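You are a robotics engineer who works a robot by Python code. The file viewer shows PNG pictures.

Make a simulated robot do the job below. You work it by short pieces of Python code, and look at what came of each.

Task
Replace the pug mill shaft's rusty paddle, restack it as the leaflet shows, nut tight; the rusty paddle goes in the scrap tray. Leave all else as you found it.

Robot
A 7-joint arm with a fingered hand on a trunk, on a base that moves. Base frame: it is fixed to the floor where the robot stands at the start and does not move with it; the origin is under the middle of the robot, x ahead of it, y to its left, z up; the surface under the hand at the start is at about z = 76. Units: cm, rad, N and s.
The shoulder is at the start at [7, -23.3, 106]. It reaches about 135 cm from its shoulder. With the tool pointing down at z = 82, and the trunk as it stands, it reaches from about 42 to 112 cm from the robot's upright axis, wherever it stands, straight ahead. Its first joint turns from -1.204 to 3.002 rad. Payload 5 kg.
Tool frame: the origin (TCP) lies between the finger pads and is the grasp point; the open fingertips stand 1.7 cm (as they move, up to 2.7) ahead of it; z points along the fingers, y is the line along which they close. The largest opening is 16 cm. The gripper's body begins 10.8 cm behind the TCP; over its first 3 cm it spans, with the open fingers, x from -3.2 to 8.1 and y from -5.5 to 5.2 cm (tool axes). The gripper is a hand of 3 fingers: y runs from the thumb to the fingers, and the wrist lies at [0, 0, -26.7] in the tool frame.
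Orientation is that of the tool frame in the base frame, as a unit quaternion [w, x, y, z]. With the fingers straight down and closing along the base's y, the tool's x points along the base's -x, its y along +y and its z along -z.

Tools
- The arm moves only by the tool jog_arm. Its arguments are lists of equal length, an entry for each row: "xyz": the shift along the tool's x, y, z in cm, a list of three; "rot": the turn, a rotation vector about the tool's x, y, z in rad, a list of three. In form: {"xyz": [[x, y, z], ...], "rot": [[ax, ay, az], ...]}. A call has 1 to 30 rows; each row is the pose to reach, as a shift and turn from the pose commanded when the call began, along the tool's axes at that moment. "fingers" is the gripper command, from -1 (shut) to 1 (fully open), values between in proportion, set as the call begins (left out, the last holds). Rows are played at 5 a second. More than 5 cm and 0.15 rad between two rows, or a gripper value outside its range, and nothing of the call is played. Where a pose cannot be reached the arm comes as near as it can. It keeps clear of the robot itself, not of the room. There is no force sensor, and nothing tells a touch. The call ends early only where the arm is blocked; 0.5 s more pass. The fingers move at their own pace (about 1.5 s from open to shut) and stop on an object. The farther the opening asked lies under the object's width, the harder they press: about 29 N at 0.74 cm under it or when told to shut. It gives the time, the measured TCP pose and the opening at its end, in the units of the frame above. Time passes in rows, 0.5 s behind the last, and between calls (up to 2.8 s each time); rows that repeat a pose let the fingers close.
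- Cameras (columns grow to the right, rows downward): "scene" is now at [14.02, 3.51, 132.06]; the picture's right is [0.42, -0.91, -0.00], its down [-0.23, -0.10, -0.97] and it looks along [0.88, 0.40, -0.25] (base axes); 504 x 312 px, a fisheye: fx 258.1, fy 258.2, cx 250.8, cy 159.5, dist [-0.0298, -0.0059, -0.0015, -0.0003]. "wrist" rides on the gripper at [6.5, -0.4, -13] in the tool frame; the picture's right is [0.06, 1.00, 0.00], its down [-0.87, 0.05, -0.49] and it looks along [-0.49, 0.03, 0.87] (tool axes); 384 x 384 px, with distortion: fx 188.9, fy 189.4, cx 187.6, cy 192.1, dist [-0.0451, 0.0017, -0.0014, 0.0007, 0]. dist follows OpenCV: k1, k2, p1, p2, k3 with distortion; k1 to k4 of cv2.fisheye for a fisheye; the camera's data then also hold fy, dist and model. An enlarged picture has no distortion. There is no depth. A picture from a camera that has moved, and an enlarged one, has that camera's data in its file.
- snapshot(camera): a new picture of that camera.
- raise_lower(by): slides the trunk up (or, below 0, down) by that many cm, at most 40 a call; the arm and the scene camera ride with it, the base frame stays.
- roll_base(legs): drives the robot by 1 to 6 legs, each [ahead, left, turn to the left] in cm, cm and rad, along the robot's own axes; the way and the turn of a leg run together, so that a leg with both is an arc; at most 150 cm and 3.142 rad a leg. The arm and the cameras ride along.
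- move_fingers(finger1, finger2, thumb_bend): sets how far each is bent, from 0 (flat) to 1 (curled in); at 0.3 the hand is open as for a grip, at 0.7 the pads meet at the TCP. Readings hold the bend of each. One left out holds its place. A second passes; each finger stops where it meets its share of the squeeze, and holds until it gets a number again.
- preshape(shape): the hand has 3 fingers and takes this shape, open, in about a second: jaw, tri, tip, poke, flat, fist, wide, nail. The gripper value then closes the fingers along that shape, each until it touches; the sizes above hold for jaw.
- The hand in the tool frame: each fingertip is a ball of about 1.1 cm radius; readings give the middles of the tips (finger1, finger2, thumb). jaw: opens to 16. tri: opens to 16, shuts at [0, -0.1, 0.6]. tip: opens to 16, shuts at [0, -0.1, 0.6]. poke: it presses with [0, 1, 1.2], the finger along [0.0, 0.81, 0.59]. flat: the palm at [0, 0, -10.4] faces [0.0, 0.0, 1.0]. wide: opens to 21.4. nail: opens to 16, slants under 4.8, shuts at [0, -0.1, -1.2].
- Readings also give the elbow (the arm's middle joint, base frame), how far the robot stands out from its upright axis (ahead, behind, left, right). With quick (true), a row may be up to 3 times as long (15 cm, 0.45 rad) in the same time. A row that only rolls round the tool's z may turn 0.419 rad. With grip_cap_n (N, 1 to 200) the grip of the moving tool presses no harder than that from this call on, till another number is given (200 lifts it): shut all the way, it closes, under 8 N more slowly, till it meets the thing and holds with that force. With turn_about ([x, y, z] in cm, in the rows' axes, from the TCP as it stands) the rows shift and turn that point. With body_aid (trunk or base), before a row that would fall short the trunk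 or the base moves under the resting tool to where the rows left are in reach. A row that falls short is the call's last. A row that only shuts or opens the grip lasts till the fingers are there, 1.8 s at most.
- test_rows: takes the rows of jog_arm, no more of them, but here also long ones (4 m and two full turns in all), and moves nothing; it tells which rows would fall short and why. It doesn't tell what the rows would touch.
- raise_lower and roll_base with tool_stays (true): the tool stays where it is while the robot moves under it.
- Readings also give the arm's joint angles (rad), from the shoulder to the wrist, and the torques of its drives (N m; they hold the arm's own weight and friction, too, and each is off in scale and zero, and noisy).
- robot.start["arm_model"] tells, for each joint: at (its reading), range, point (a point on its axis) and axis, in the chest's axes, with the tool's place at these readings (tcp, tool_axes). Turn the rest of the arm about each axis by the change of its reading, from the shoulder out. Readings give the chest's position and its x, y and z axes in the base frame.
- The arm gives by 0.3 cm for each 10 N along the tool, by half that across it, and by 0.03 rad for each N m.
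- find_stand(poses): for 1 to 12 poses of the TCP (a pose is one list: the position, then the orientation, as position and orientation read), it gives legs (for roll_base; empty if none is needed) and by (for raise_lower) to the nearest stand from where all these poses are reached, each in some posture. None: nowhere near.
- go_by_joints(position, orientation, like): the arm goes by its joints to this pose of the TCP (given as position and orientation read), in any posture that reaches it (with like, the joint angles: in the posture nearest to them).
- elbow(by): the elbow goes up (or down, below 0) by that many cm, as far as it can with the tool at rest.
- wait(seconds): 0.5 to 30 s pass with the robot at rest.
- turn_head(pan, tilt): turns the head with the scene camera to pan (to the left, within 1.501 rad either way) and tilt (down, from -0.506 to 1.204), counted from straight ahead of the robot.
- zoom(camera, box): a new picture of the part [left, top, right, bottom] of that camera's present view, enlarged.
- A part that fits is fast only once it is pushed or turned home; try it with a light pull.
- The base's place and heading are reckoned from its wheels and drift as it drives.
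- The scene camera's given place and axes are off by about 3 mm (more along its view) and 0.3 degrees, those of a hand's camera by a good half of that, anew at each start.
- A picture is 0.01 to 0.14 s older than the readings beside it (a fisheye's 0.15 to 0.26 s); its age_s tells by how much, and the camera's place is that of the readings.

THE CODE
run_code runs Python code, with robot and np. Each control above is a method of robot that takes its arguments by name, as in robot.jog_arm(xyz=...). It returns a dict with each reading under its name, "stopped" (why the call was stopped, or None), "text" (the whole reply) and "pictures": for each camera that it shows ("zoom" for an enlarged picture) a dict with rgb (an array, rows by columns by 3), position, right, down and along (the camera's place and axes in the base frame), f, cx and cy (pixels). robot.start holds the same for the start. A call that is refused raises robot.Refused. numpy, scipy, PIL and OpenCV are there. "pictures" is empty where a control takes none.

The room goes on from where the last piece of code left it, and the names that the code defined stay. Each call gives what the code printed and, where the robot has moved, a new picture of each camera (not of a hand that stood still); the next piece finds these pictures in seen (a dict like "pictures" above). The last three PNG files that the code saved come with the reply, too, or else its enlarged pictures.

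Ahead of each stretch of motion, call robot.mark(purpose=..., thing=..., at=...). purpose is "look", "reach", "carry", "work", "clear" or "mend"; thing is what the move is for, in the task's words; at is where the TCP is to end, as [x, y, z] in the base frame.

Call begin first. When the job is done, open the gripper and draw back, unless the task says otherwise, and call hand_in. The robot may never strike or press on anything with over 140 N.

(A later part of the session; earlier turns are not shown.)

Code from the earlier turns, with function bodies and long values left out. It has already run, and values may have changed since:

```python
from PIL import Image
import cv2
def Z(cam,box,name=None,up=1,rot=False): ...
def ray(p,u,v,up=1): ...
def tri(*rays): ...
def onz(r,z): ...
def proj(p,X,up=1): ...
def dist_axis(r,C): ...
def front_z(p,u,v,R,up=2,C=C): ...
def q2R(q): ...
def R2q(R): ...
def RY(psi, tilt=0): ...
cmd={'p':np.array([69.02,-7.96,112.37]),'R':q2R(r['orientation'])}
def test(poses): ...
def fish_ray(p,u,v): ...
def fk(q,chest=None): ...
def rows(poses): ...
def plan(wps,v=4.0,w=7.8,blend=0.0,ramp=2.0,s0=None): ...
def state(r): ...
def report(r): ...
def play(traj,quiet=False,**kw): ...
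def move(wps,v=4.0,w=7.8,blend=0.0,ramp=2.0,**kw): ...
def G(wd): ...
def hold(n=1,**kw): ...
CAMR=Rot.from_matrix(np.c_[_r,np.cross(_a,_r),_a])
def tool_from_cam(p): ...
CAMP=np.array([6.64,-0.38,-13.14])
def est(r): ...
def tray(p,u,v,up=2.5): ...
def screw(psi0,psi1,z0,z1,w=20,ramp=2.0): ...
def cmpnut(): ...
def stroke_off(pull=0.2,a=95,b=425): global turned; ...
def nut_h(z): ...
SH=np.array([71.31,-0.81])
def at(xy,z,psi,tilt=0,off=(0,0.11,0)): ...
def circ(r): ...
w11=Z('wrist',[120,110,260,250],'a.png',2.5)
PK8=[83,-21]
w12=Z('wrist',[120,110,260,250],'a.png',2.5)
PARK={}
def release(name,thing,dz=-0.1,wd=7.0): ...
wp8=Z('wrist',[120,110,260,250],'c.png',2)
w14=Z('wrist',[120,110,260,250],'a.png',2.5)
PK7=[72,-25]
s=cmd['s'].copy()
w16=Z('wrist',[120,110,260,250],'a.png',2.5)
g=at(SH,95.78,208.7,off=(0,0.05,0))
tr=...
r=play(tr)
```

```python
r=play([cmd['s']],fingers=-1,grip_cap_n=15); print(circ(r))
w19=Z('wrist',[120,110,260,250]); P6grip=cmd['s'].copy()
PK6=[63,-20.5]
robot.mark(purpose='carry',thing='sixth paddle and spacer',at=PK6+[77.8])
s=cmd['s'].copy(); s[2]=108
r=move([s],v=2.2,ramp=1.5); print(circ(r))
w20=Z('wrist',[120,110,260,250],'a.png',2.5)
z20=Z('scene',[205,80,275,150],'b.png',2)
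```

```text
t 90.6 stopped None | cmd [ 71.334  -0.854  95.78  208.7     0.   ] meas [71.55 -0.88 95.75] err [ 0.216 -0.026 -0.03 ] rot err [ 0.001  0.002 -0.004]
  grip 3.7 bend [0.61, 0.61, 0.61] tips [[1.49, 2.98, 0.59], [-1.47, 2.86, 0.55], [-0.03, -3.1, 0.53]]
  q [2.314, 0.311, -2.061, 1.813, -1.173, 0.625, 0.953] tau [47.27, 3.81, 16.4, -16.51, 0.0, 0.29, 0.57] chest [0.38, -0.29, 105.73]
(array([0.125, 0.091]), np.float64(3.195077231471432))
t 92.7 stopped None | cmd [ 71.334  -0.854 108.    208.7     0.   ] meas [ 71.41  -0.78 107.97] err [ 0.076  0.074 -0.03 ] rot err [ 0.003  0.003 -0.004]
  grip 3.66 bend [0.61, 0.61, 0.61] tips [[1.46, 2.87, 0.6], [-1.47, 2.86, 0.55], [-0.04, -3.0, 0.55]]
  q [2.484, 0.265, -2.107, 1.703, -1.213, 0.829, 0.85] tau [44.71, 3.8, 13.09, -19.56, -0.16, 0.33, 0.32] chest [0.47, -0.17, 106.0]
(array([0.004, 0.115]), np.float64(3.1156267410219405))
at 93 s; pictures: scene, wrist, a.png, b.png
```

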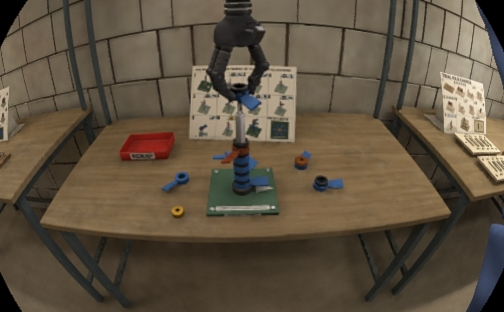

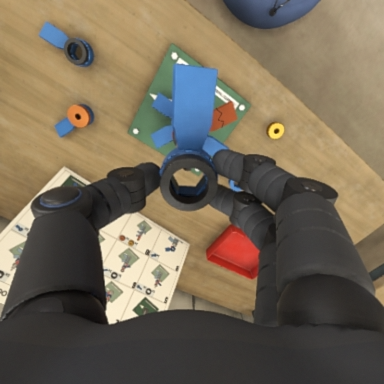

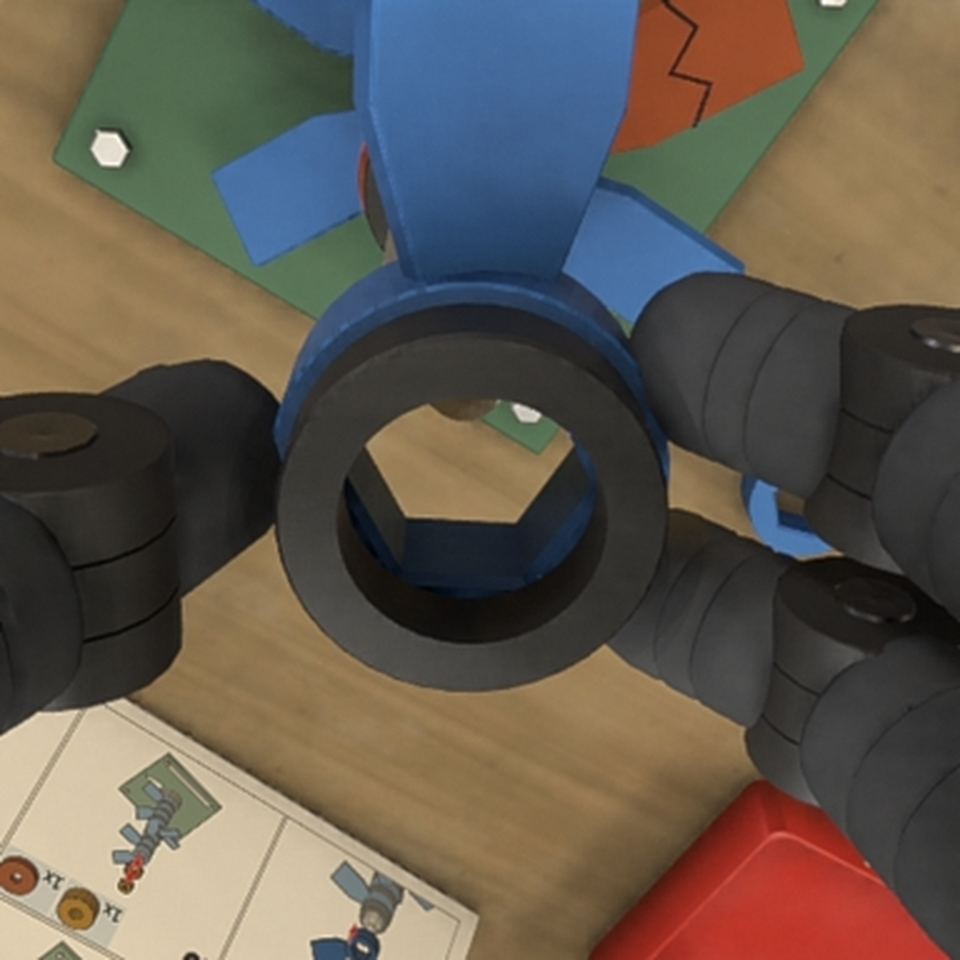

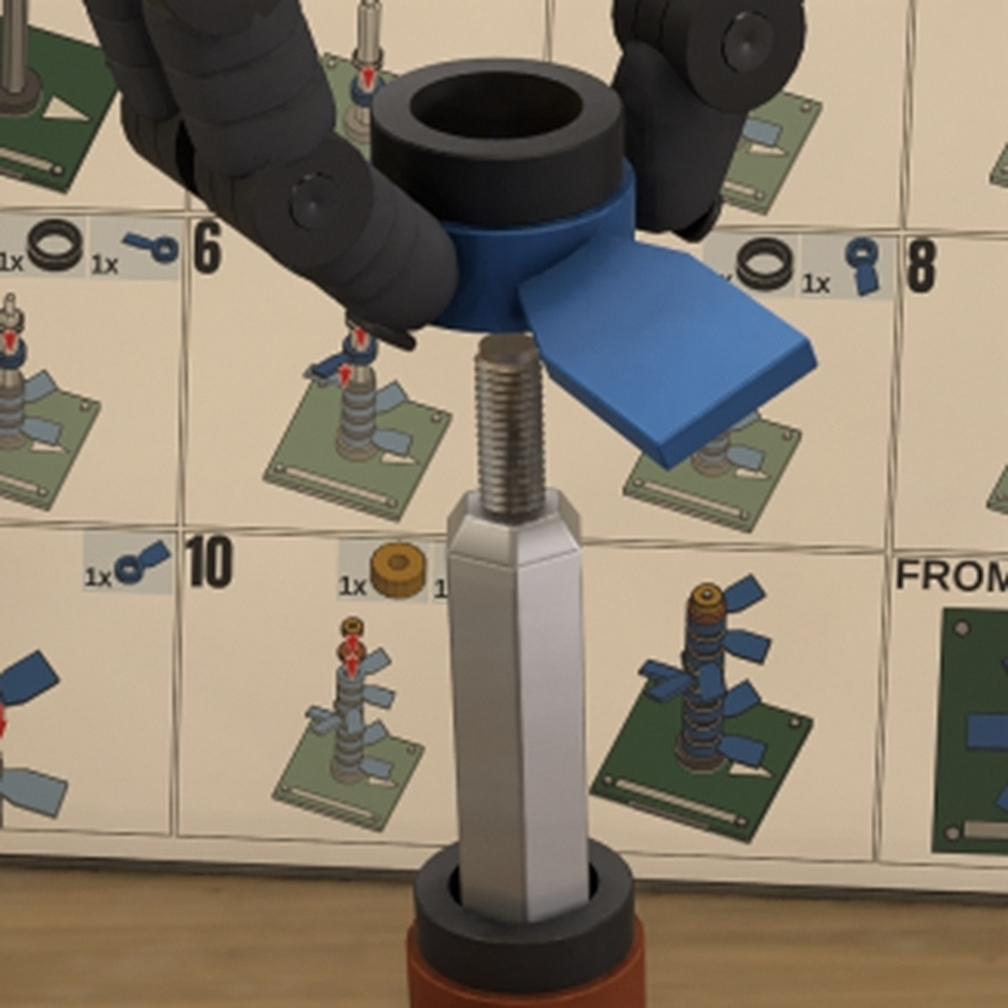

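```python
tr=plan([[65,-17,107,208.7,0],PK6+[95,208.7,0],PK6+[80,208.7,0],PK6+[77.85,208.7,0]],v=[4,4,4,1.2],blend=0.6,ramp=2.5)
r=play(tr); print(circ(r))
w21=Z('wrist',[120,110,260,250])
r=release('P6','sixth paddle and spacer')
wp6=Z('wrist',[120,110,260,250],'c.png',2)
SH=np.array([71.27,-0.81])
g=at(SH,94.5,165,off=(0,0.08,0))
robot.mark(purpose='reach',thing='spacer over the rusty paddle',at=g[:2]+[94.1])
tr=plan([PK6+[95,195,0],[65,-15,108.5,180,0],g[:2]+[108.5,165,0],g[:2]+[97.5,165,0],g],v=[4.5,4.5,4.2,3.5,1.5],blend=0.45)
r=play(tr)
w22=Z('wrist',[120,110,260,250],'a.png',2.5)
z22=Z('scene',[210,90,270,150],'b.png',2)
```

```text
t 96.2 stopped None | cmd [ 63.   -20.5   77.85 208.7    0.  ] meas [ 63.   -20.67  77.78] err [ 0.   -0.17 -0.07] rot err [ 0.003  0.003 -0.004]
  grip 3.67 bend [0.61, 0.62, 0.61] tips [[1.46, 2.87, 0.6], [-1.47, 2.86, 0.55], [-0.04, -3.0, 0.55]]
  q [2.175, 0.686, -2.189, 2.173, -1.145, 0.258, 0.901] tau [41.15, -8.25, 16.8, -10.83, 0.32, 0.3, 0.42] chest [0.52, -0.38, 106.01]
(array([0.004, 0.115]), np.float64(3.1156267410219405))
t 101.7 stopped None | cmd [ 71.249  -0.887  94.5   165.      0.   ] meas [71.61 -1.03 94.41] err [ 0.361 -0.143 -0.09 ] rot err [-0.002 -0.002  0.001]
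  grip 7.01 bend [0.53, 0.53, 0.52] tips [[1.56, 4.53, 0.59], [-1.5, 4.65, 0.56], [-0.01, -4.72, 0.49]]
  q [2.314, 0.305, -2.084, 1.827, -1.143, 0.611, 1.73] tau [47.89, 3.45, 16.09, -17.32, 0.21, 0.33, 0.4] chest [0.4, -0.28, 105.89]
at 102 s; pictures: scene, wrist, c.png, a.png, b.png
```

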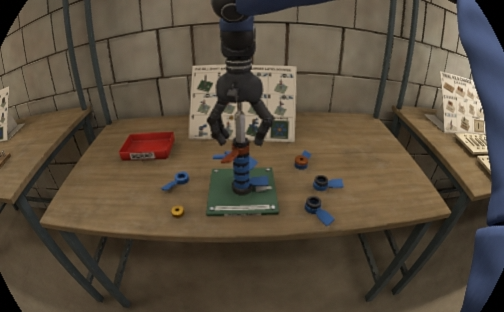

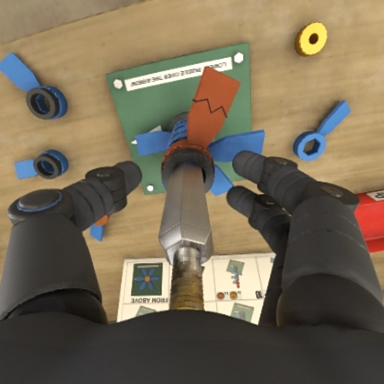

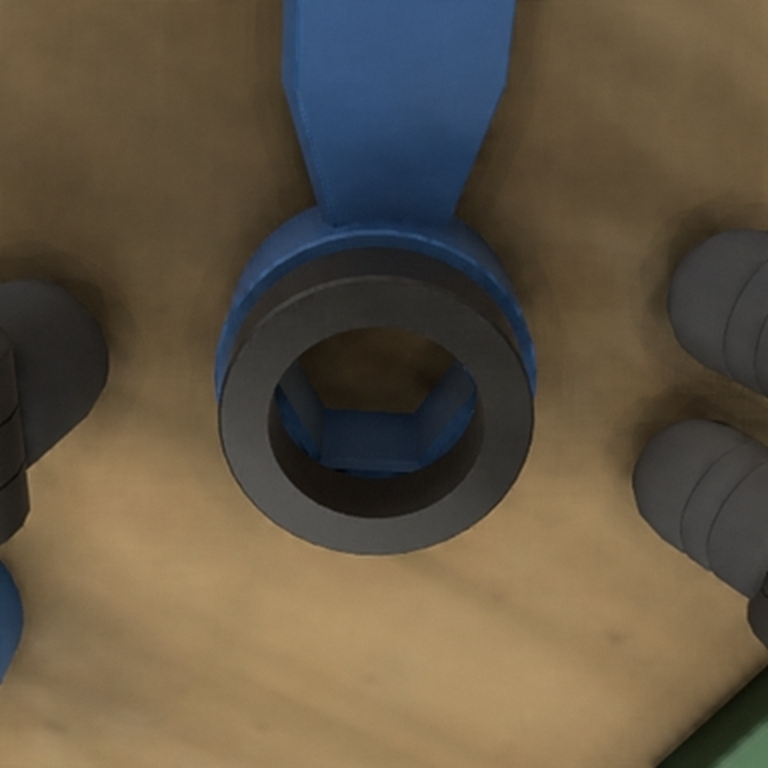

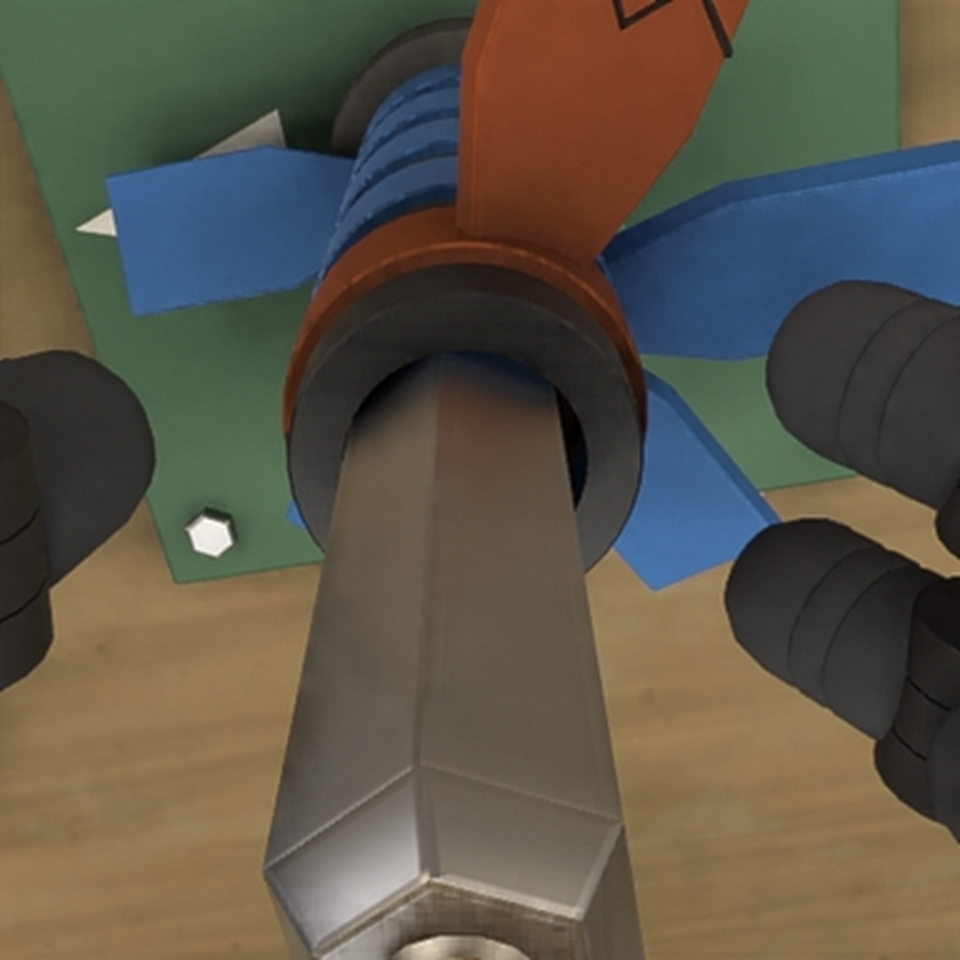

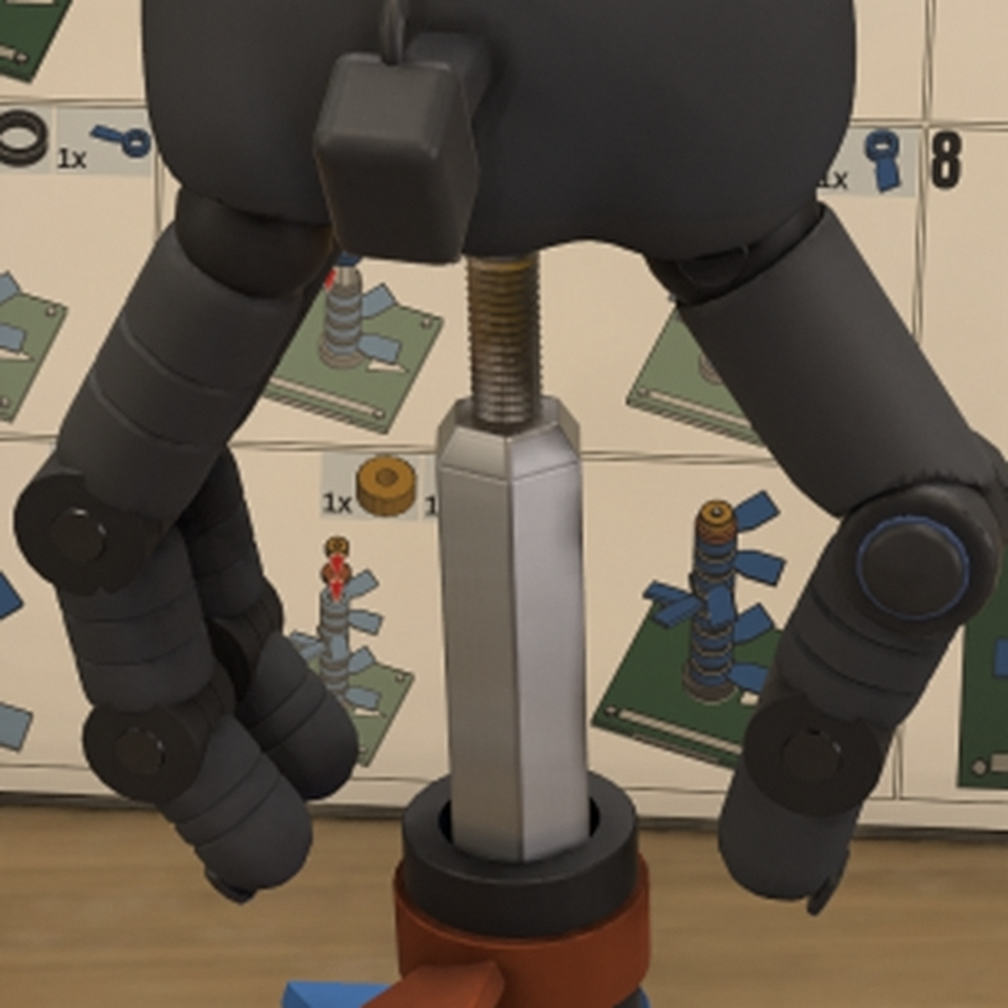

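```python
from scipy.optimize import least_squares
def fit_circle(p,pts,R,up=2.5,z0=0.0,n=np.array([0,0,1.])):
    """centre (tool frame) of a circle of radius R, normal n, from edge pixels of an enlarged wrist picture"""
    rs=[tray(p,u,v,up) for u,v in pts]
    def f(c):
        out=[]
        for o,d in rs:
            X=o+d*((c-o)@n)/(d@n); out.append(np.linalg.norm(X-c)-R)
        return out
    s=least_squares(f,[0,0,z0]); return s.x,np.abs(s.fun).max()
print('S5',fit_circle(w22,[(289,465),(467,292),(644,465),(325,562),(585,570),(340,345),(595,343)],2.1))
print('S6 held',fit_circle(w20,[(277,515),(470,333),(666,515),(470,691)],2.1))
print('S7 held',fit_circle(w16,[(274,520),(466,340),(661,520),(466,695)],2.1))
print('W held',fit_circle(w12,[(247,515),(460,319),(673,515),(460,709)],2.3))
print('W on table',fit_circle(wp8,[(197,415),(366,262),(536,415),(366,563)],2.3,up=2))
print('W on shaft',fit_circle(w11,[(241,530),(453,342),(666,530),(453,718)],2.3))
```

```text
S5 (array([0.2  , 0.027, 0.569]), np.float64(0.0564137366544073))
S6 held (array([ 0.308,  0.091, -1.134]), np.float64(0.03999181977454036))
S7 held (array([ 0.221,  0.055, -1.095]), np.float64(0.03912443225386486))
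W held (array([ 0.24 , -0.026, -1.126]), np.float64(0.03999660553342199))
W on table (array([ 0.103, -0.038, -0.88 ]), np.float64(0.0032691990505826496))
W on shaft (array([-0.008, -0.081, -1.007]), np.float64(0.006721581519200992))
at 102 s; pictures: none, as the robot has not moved
```

```python
s=cmd['s'].copy(); s[:3]+=RY(165).apply([0.15,0,0.3])
r=play([s],quiet=True)
r=play([s],fingers=-1,grip_cap_n=10); print(circ(r))
w23=Z('wrist',[120,110,260,250],'a.png',2.5)
z23=Z('scene',[210,100,270,160],'b.png',2)
```

```text
t 104.2 stopped None | cmd [ 71.104  -0.848  94.2   165.      0.   ] meas [71.19 -0.89 94.13] err [ 0.086 -0.042 -0.07 ] rot err [-0.002 -0.002  0.003]
  grip 3.28 bend [0.62, 0.62, 0.61] tips [[1.49, 2.6, 0.74], [-1.51, 2.78, 0.63], [0.04, -2.95, 0.57]]
  q [2.311, 0.307, -2.08, 1.834, -1.141, 0.604, 1.737] tau [47.65, 3.09, 15.11, -16.22, -0.1, 0.33, 0.4] chest [0.37, -0.27, 105.89]
(array([-0.167,  0.069]), np.float64(3.0256789681593914))
at 104 s; pictures: scene, wrist, a.png, b.png
```

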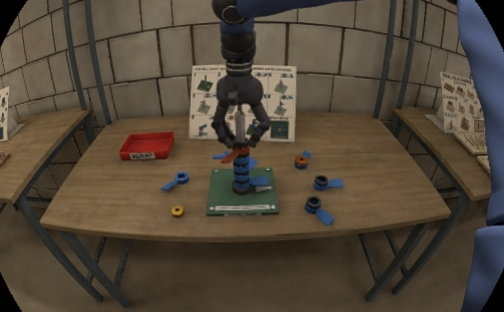

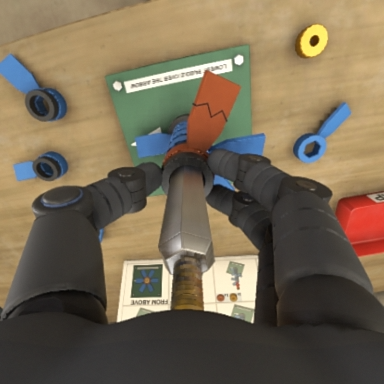

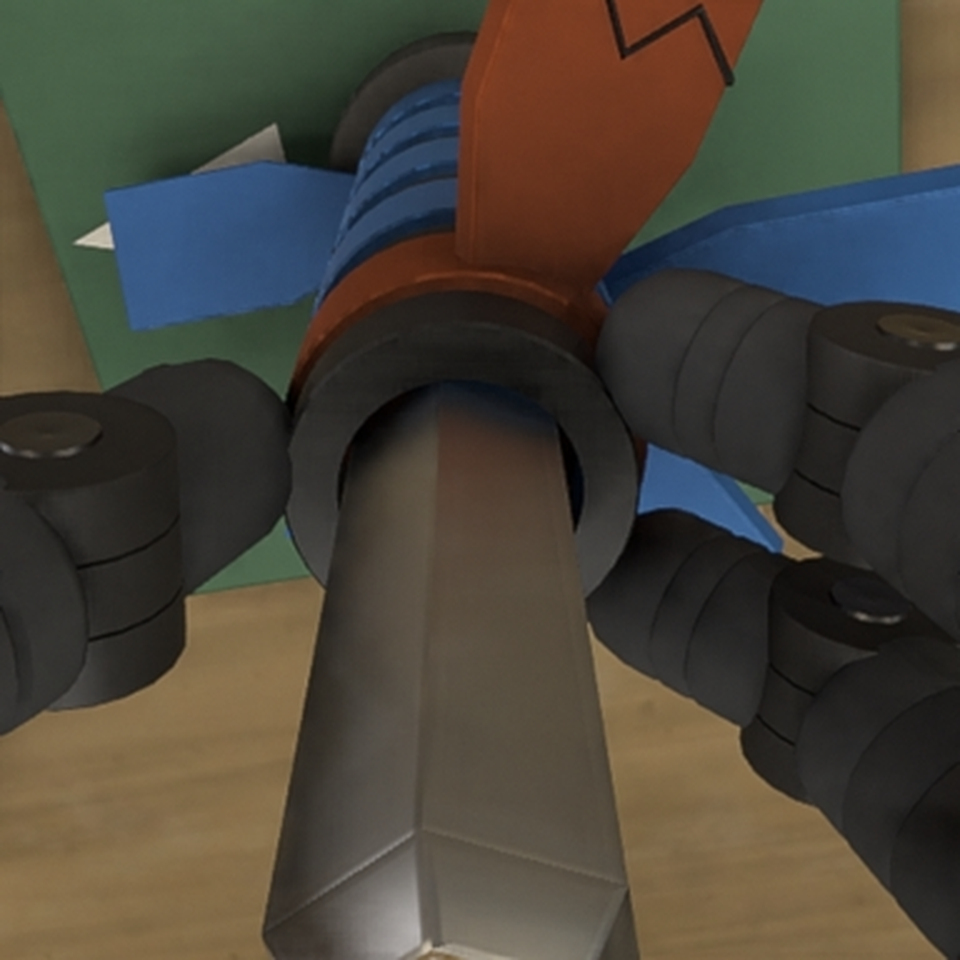

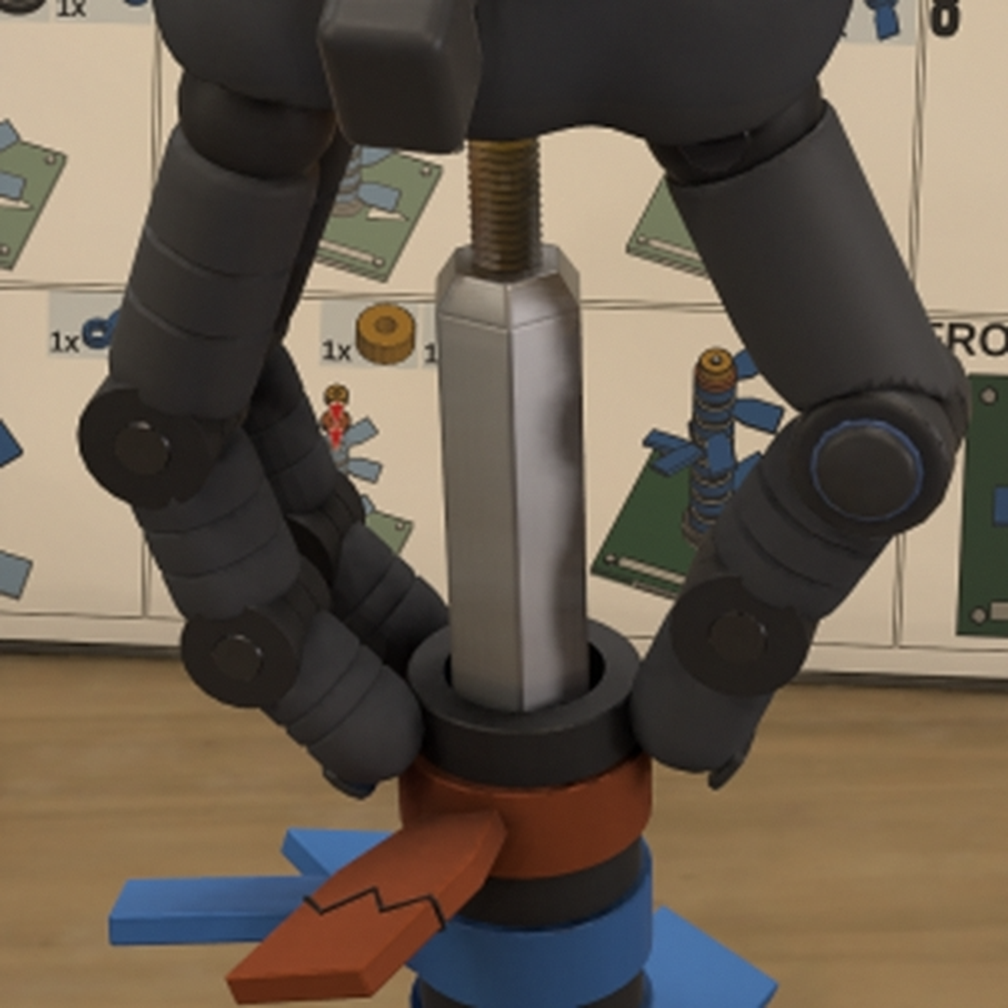

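```python
wN=Z('wrist',[285,115,345,175],'c.png',2.5)
NEW=np.array([77.33,18.55])
g=at(NEW,79.2,140,off=(0,0.08,0))
robot.mark(purpose='carry',thing='spacer',at=g[:3])
s=cmd['s'].copy(); s[0]+=0.08; s[2]=108.5
tr=plan([s,[76.5,16,107.5,150,0],g[:2]+[96,142,0],g[:2]+[80.8,140,0]],v=[2.5,4.2,4.2,3.5],blend=0.4,ramp=2)
print(tr[:10]); t=test([(s[:3],RY(s[3],s[4])) for s in tr])
```

```text
[[ 71.108  -0.848  94.769 165.      0.   ]
 [ 71.117  -0.848  96.476 165.      0.   ]
 [ 71.13   -0.848  98.856 165.      0.   ]
 [ 71.144  -0.848 101.242 165.      0.   ]
 [ 71.157  -0.848 103.627 165.      0.   ]
 [ 71.172  -0.845 106.01  164.997   0.   ]
 [ 71.358  -0.289 108.015 164.502   0.   ]
 [ 72.339   2.81  108.279 161.743   0.   ]
 [ 73.541   6.62  108.057 158.351   0.   ]
 [ 74.745  10.436 107.83  154.954   0.   ]]
every row is in reach
fingertips at the last pose, as now bent (base frame): [[77.9, 21.4, 80.1], [80.3, 19.5, 80.2], [75.5, 16.2, 80.3]]
at 104 s; pictures: scene, wrist, c.png
```

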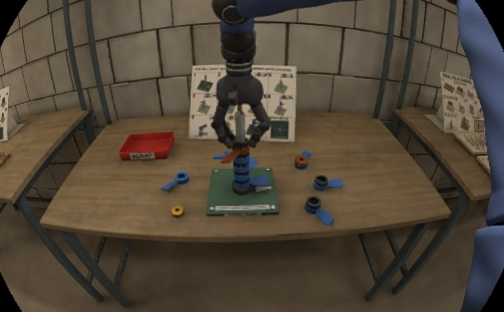

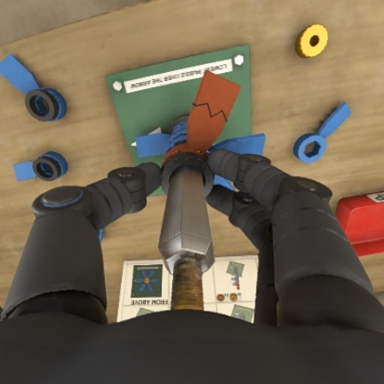

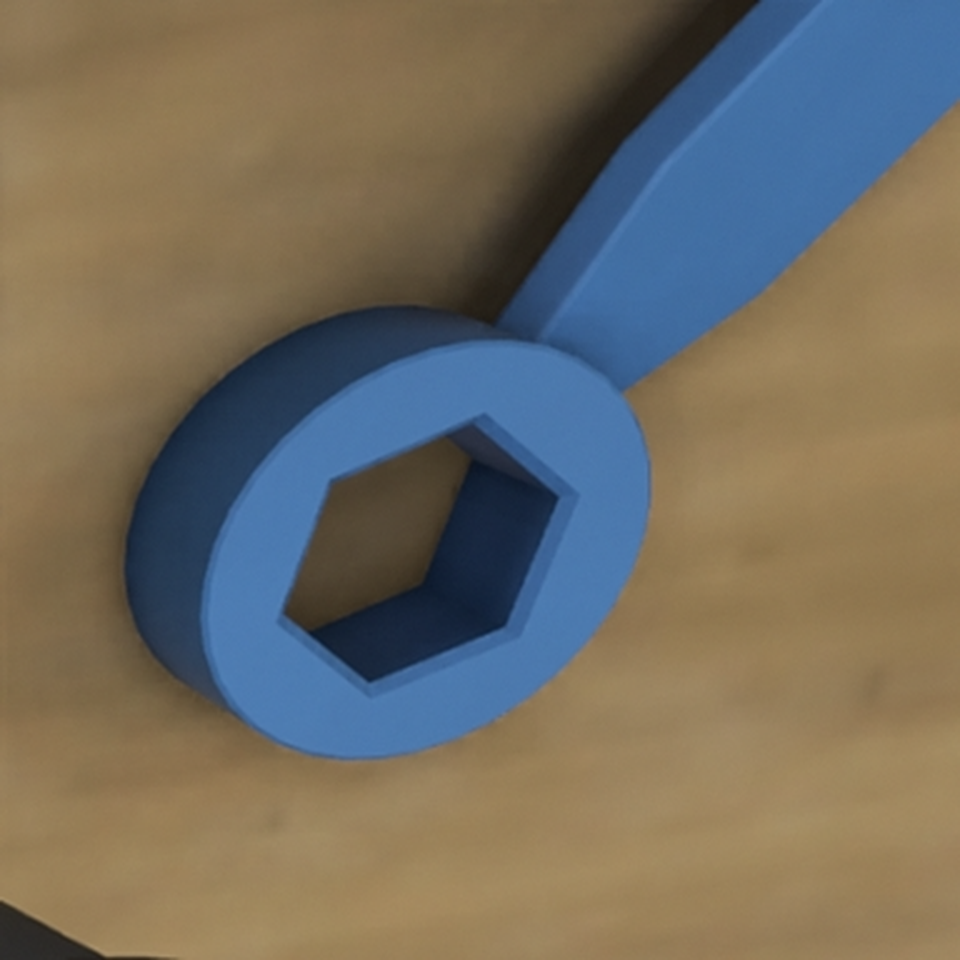

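```python
Q=np.array([onz(ray(wN,*a,2.5),77.75) for a in [(485,413),(579,494),(521,636),(372,698),(277,621),(329,480)]]); c=Q.mean(0); d=Q-c
print(c,np.linalg.norm(d,axis=1),(np.degrees(np.arctan2(d[:,1],d[:,0]))-30)%60)
r=play(tr); print(circ(r), r['elbow'])
w24=Z('wrist',[135,110,245,220],'a.png',2.5)
z24=Z('scene',[155,150,205,200],'b.png',2)
```

```text
[77.305 18.627 77.75 ] [1.559 1.556 1.571 1.566 1.56  1.57 ] [15.201 15.495 15.628 15.69  14.89  15.862]
t 108.6 stopped None | cmd [ 77.279  18.489  80.8   140.      0.   ] meas [77.18 18.28 80.53] err [-0.099 -0.209 -0.27 ] rot err [-0.004  0.001  0.   ]
  grip 3.21 bend [0.63, 0.62, 0.61] tips [[1.5, 2.43, 0.63], [-1.51, 2.78, 0.63], [0.06, -2.68, 0.41]]
  q [2.051, -0.026, -2.054, 1.491, -1.117, 0.511, 2.213] tau [54.69, 10.38, 16.6, -14.44, 0.02, 0.21, 0.46] chest [0.53, -0.19, 106.16]
(array([-0.287,  0.176]), np.float64(2.876871834174124)) [57.5, -18.42, 130.24]
at 109 s; pictures: scene, wrist, a.png, b.png
```

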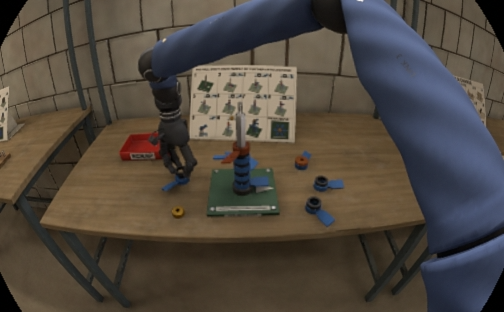

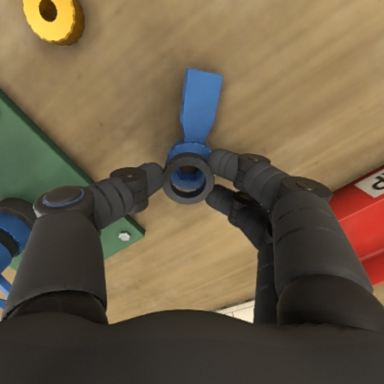

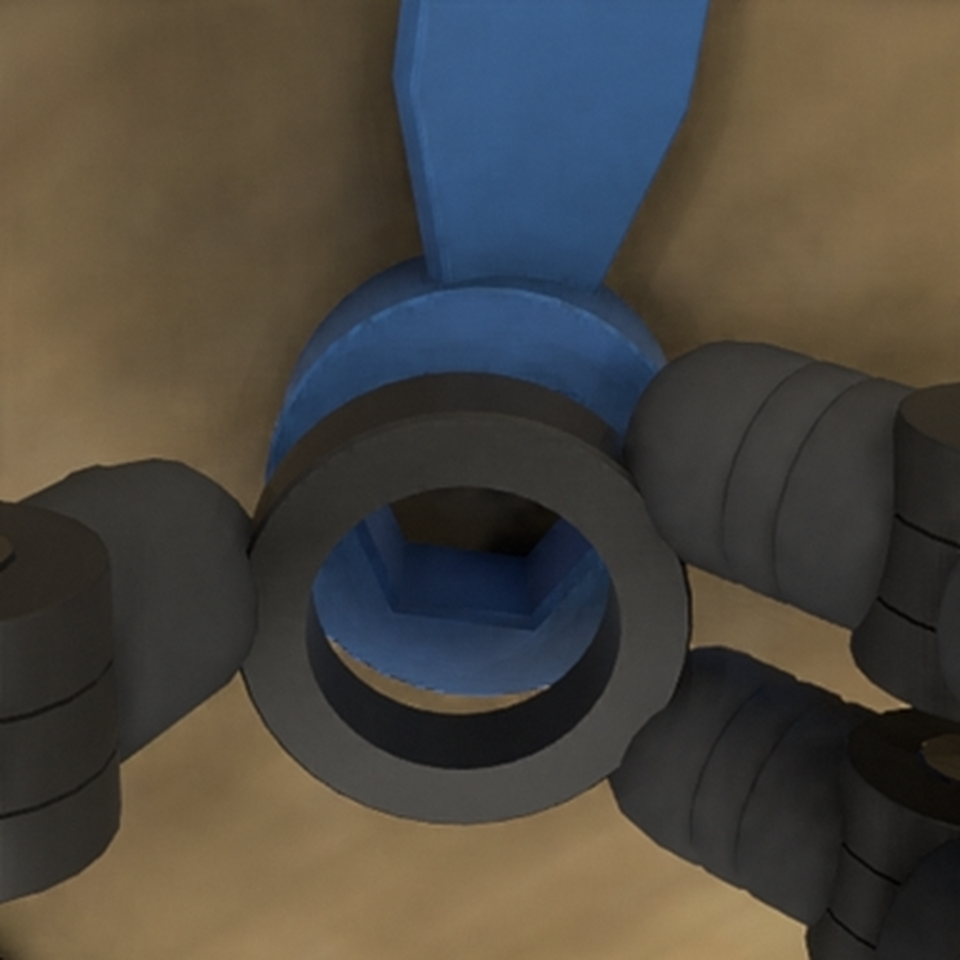

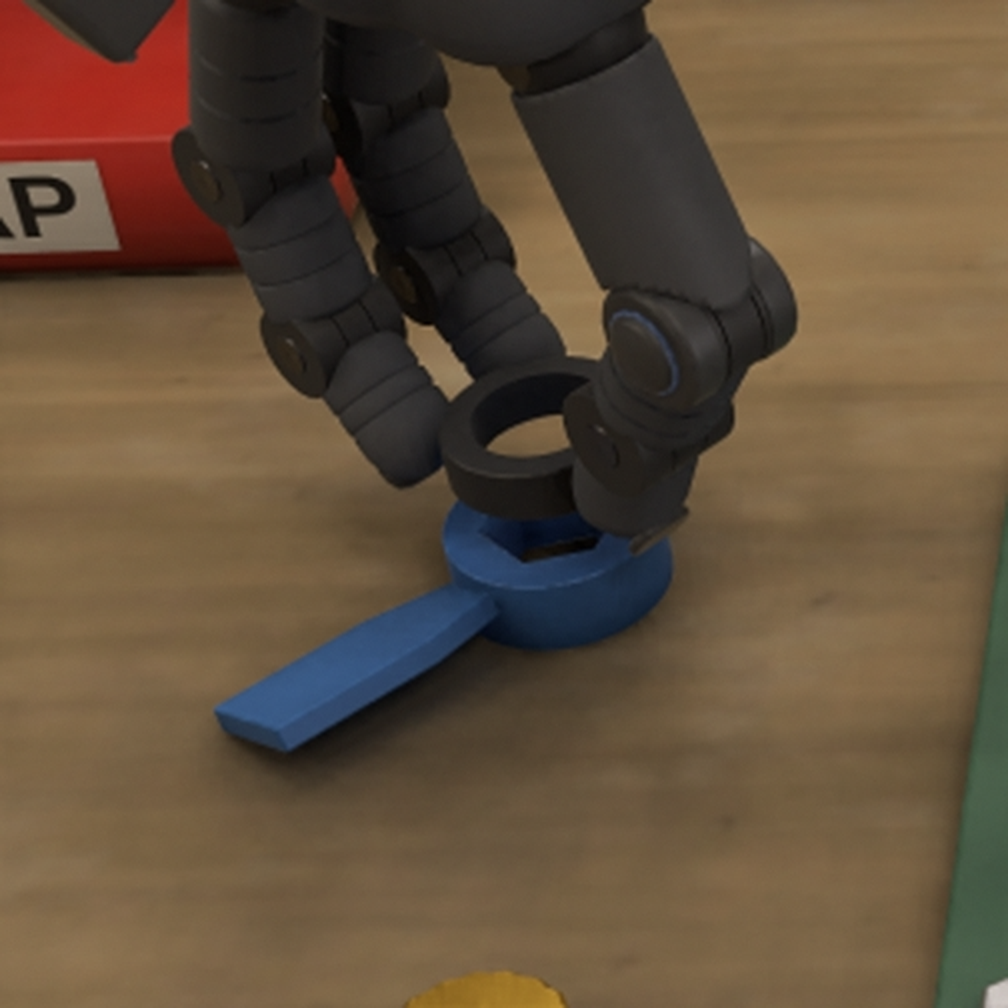

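```python
from scipy.ndimage import map_coordinates, gaussian_filter
def tproj(p,X):
    Y=CAMR.inv().apply(np.atleast_2d(X)-CAMP); return np.c_[p['cx']+p['f']*Y[:,0]/Y[:,2],p['cy']+p['f']*Y[:,1]/Y[:,2]]
def ring(c,R,ang,n=(0,0)):
    a=np.radians(ang); x=R*np.cos(a); y=R*np.sin(a); return np.c_[c[0]+x,c[1]+y,c[2]+n[0]*x+n[1]*y]
def refine(p,c,R,arcs=((0,360),),win=3.0,fixz=False,it=3):
    im=gaussian_filter(p['rgb'].astype(float),(0.7,0.7,0)); c=np.array(c,float)
    ang=np.concatenate([np.arange(a,b,4.) for a,b in arcs])
    for k in range(it):
        P=tproj(p,ring(c,R,ang)); N=tproj(p,ring(c,R+0.05,ang))-P; N/=np.linalg.norm(N,axis=1)[:,None]
        s=np.arange(-win,win+.01,0.25); E=[]
        for q,nn in zip(P,N):
            pts=q+s[:,None]*nn
            g=sum((map_coordinates(im[...,ch],[(pts+.5*nn)[:,1],(pts+.5*nn)[:,0]],order=1,mode='nearest')-map_coordinates(im[...,ch],[(pts-.5*nn)[:,1],(pts-.5*nn)[:,0]],order=1,mode='nearest'))**2 for ch in range(3))
            E.append(pts[np.argmax(g)])
        rs=[tray(p,u,v,1) for u,v in E]; O=np.array([o for o,d in rs]); D=np.array([d for o,d in rs])
        def f(x):
            z=c[2] if fixz else x[2]
            X=O+D*((z-O[:,2])/D[:,2])[:,None]; return np.linalg.norm(X[:,:2]-x[:2],axis=1)-R
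        sol=least_squares(f,c,loss='cauchy',f_scale=0.015); c=np.array([sol.x[0],sol.x[1],c[2] if fixz else sol.x[2]]); win=max(1.5,win*0.7)
    return c,np.median(np.abs(sol.fun))
def overlay(p,curves,name='a.png',up=2.5):
    im=np.array(Image.fromarray(p['rgb']).resize((int(384*up),int(384*up)),Image.LANCZOS))
    for X in curves:
        for u,v in (tproj(p,X)+.5)*up-.5: cv2.circle(im,(int(round(u)),int(round(v))),1,(255,255,0),-1)
    Image.fromarray(im).save(name)
ALL=np.arange(0,360,5.)
c0,_=fit_circle(w24,[(240,630),(465,412),(690,620),(460,824)],2.1); cS,e=refine(w24,c0,2.1); print(c0,cS,e)
c0,_=fit_circle(w24,[(272,470),(480,287),(640,375),(480,695),(335,640)],2.27,z0=2.8); cH,e=refine(w24,c0,2.27,arcs=((-70,40),(160,215))); print(c0,cH,e)
overlay(w24,[ring(cS,2.1,ALL),ring(cH,2.27,ALL),ring(cS+[0,0,1.2],1.45,ALL)])
for a in [(392,612),(532,630)]: print(onz(tray(w24,*a),cH[2])-cH)
```

```text
[-0.104  0.084  0.38 ] [-0.027  0.052  0.222] 0.007733370158252928
[0.013 0.226 3.178] [0.218 0.249 2.73 ] 0.004633038179374216
[-1.299 -0.884  0.   ]
[-1.42   0.642  0.   ]
at 109 s; pictures: a.png
```

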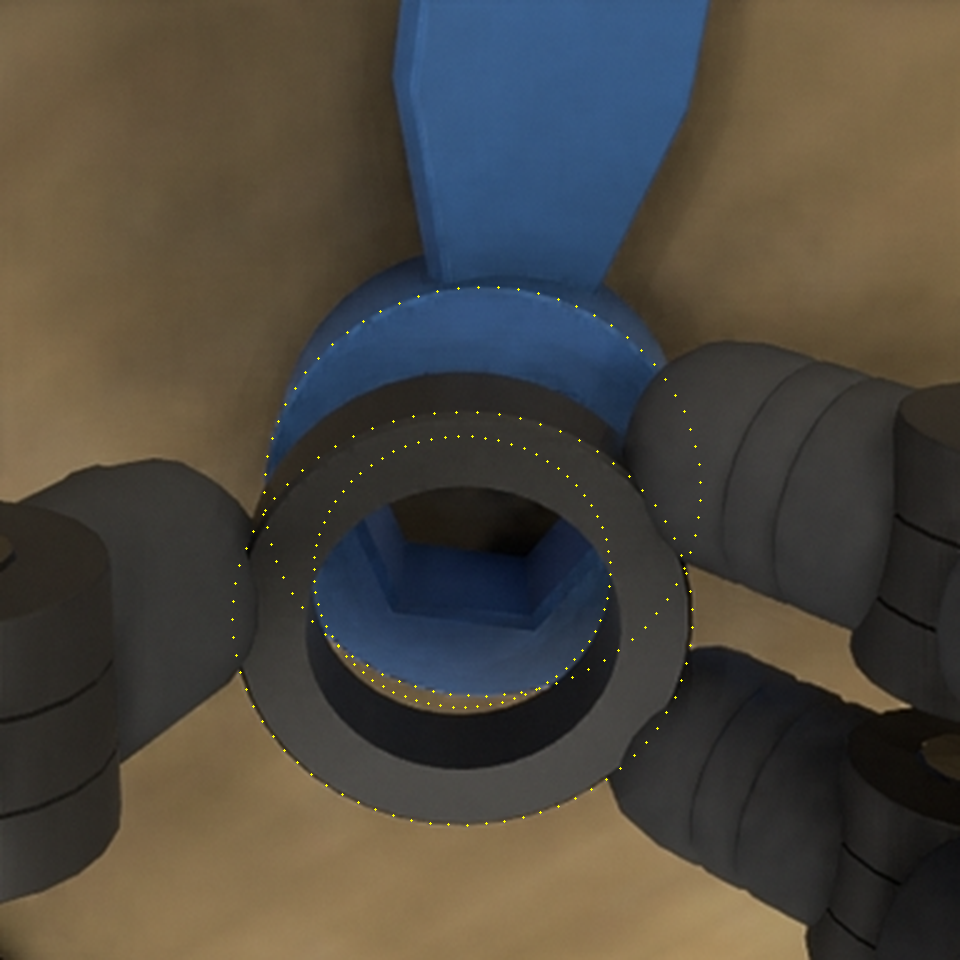

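```python
s=cmd['s'].copy(); s[:3]+=RY(140).apply([0.21,0.19,0.5]); s2=s.copy(); s2[2]-=0.9
r=play([s,s2]); print(circ(r))
w25=Z('wrist',[135,110,245,220])
cS,e=refine(w25,cS,2.1); print(cS,e)
cH,e=refine(w25,[0,0.05,1.42],2.27,arcs=((-60,30),),fixz=True,win=5); print(cH,e)
overlay(w25,[ring(cS,2.1,ALL),ring(cH,2.27,ALL)])
z25=Z('scene',[155,150,205,200],'b.png',2)
```

```text
t 109.4 stopped None | cmd [ 77.24   18.769  79.4   140.      0.   ] meas [77.32 18.61 79.19] err [ 0.08  -0.159 -0.21 ] rot err [-0.003  0.003  0.   ]
  grip 3.21 bend [0.63, 0.62, 0.61] tips [[1.5, 2.43, 0.63], [-1.51, 2.78, 0.63], [0.06, -2.68, 0.41]]
  q [2.032, -0.033, -2.058, 1.484, -1.114, 0.496, 2.217] tau [56.58, 11.5, 15.55, -15.77, 0.09, 0.39, 0.55] chest [0.56, -0.18, 106.16]
(array([-0.287,  0.176]), np.float64(2.876871834174124))
[-0.049  0.034  0.253] 0.01196252684465704
[ 0.008 -0.019  1.42 ] 0.01380690457922329
at 109 s; pictures: scene, wrist, a.png, b.png
```

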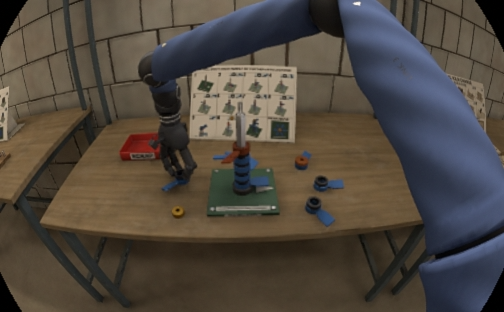

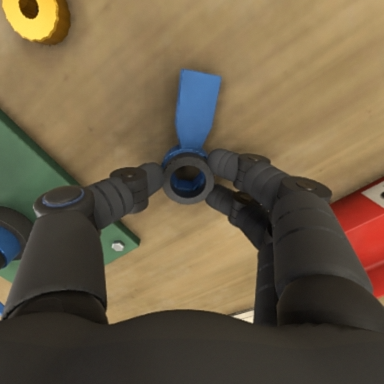

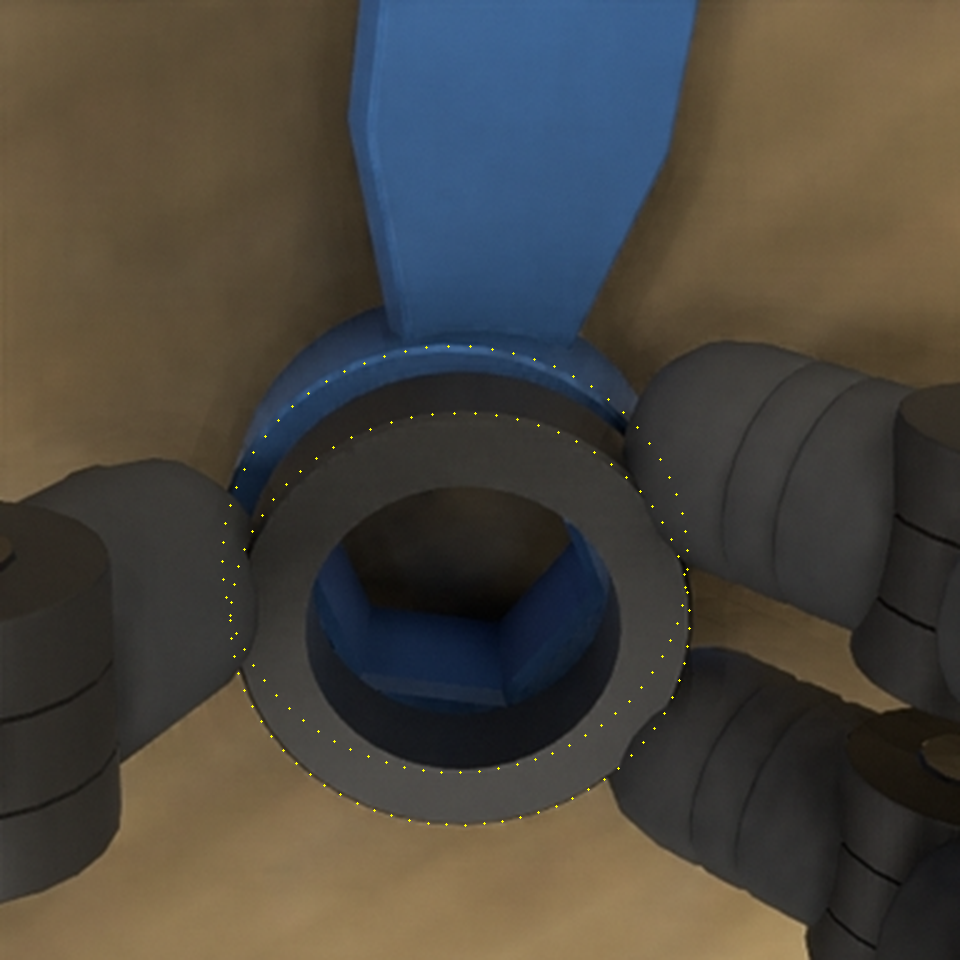

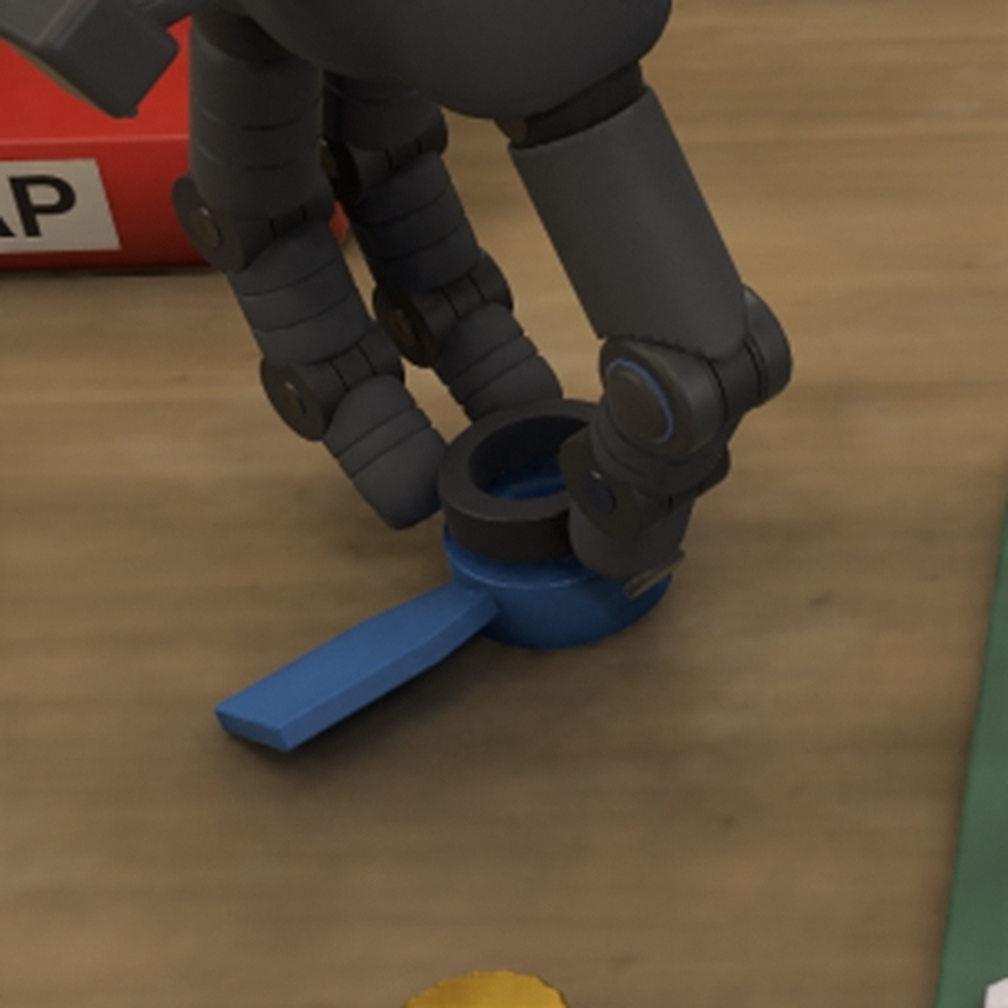

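```python
def att(xy,zc,psi,tilt,off=(0,0.08,0.58)):
    o=RY(psi,tilt).apply(off); return [xy[0]-o[0],xy[1]-o[1],zc-o[2],psi,tilt]
def T(lst): return test([(s[:3],RY(s[3],s[4])) for s in lst])
g5=att(SH,92.05,148.7,20); print(g5)
up5=att(SH,108,148.7,20)
pre=[[77.3,18.6,100,142,8],[76,14,108.5,145,14],up5,g5,up5]
T(pre)
for xy,psi in (([98.5,35],180),([98.2,35.5],197),([97.4,36],215),([97.2,35],225)):
    print(xy,psi); T(pre+[att([85,20],106,(psi+149)/2,20),att(xy,90,psi,20),att(xy,78.2,psi,20)])
zT=Z('scene',[112,122,182,172],'a.png',2)
```

```text
[np.float64(71.05893803475185), np.float64(-0.7752988257694613), np.float64(92.59502172005583), 148.7, 20]
every row is in reach
fingertips at the last pose, as now bent (base frame): [[71.4, 2.0, 107.5], [73.9, 0.7, 108.5], [69.8, -3.3, 108.2]]
[98.5, 35] 180
would fall short: row 7, 8 (row 7: joint 2 at its end (1 is at the shoulder); short by 3.4 cm and 0.035 rad; the last pose is in reach with the trunk moved by 15.0 cm; with body_aid the robot looks for a place from which the rows are in reach)
fingertips at the last pose, as now bent (base frame): [[97.2, 37.3, 77.6], [100.1, 37.5, 78.7], [98.6, 32.0, 78.3]]
[98.2, 35.5] 197
every row is in reach
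fingertips at the last pose, as now bent (base frame): [[96.3, 37.3, 77.6], [98.9, 38.3, 78.7], [99.1, 32.6, 78.3]]
[97.4, 36] 215
every row is in reach
fingertips at the last pose, as now bent (base frame): [[95.0, 37.1, 77.6], [97.2, 38.9, 78.7], [99.1, 33.5, 78.3]]
[97.2, 35] 225
every row is in reach
fingertips at the last pose, as now bent (base frame): [[94.6, 35.6, 77.6], [96.5, 37.8, 78.7], [99.3, 32.8, 78.3]]
at 109 s; pictures: scene, wrist, a.png
```

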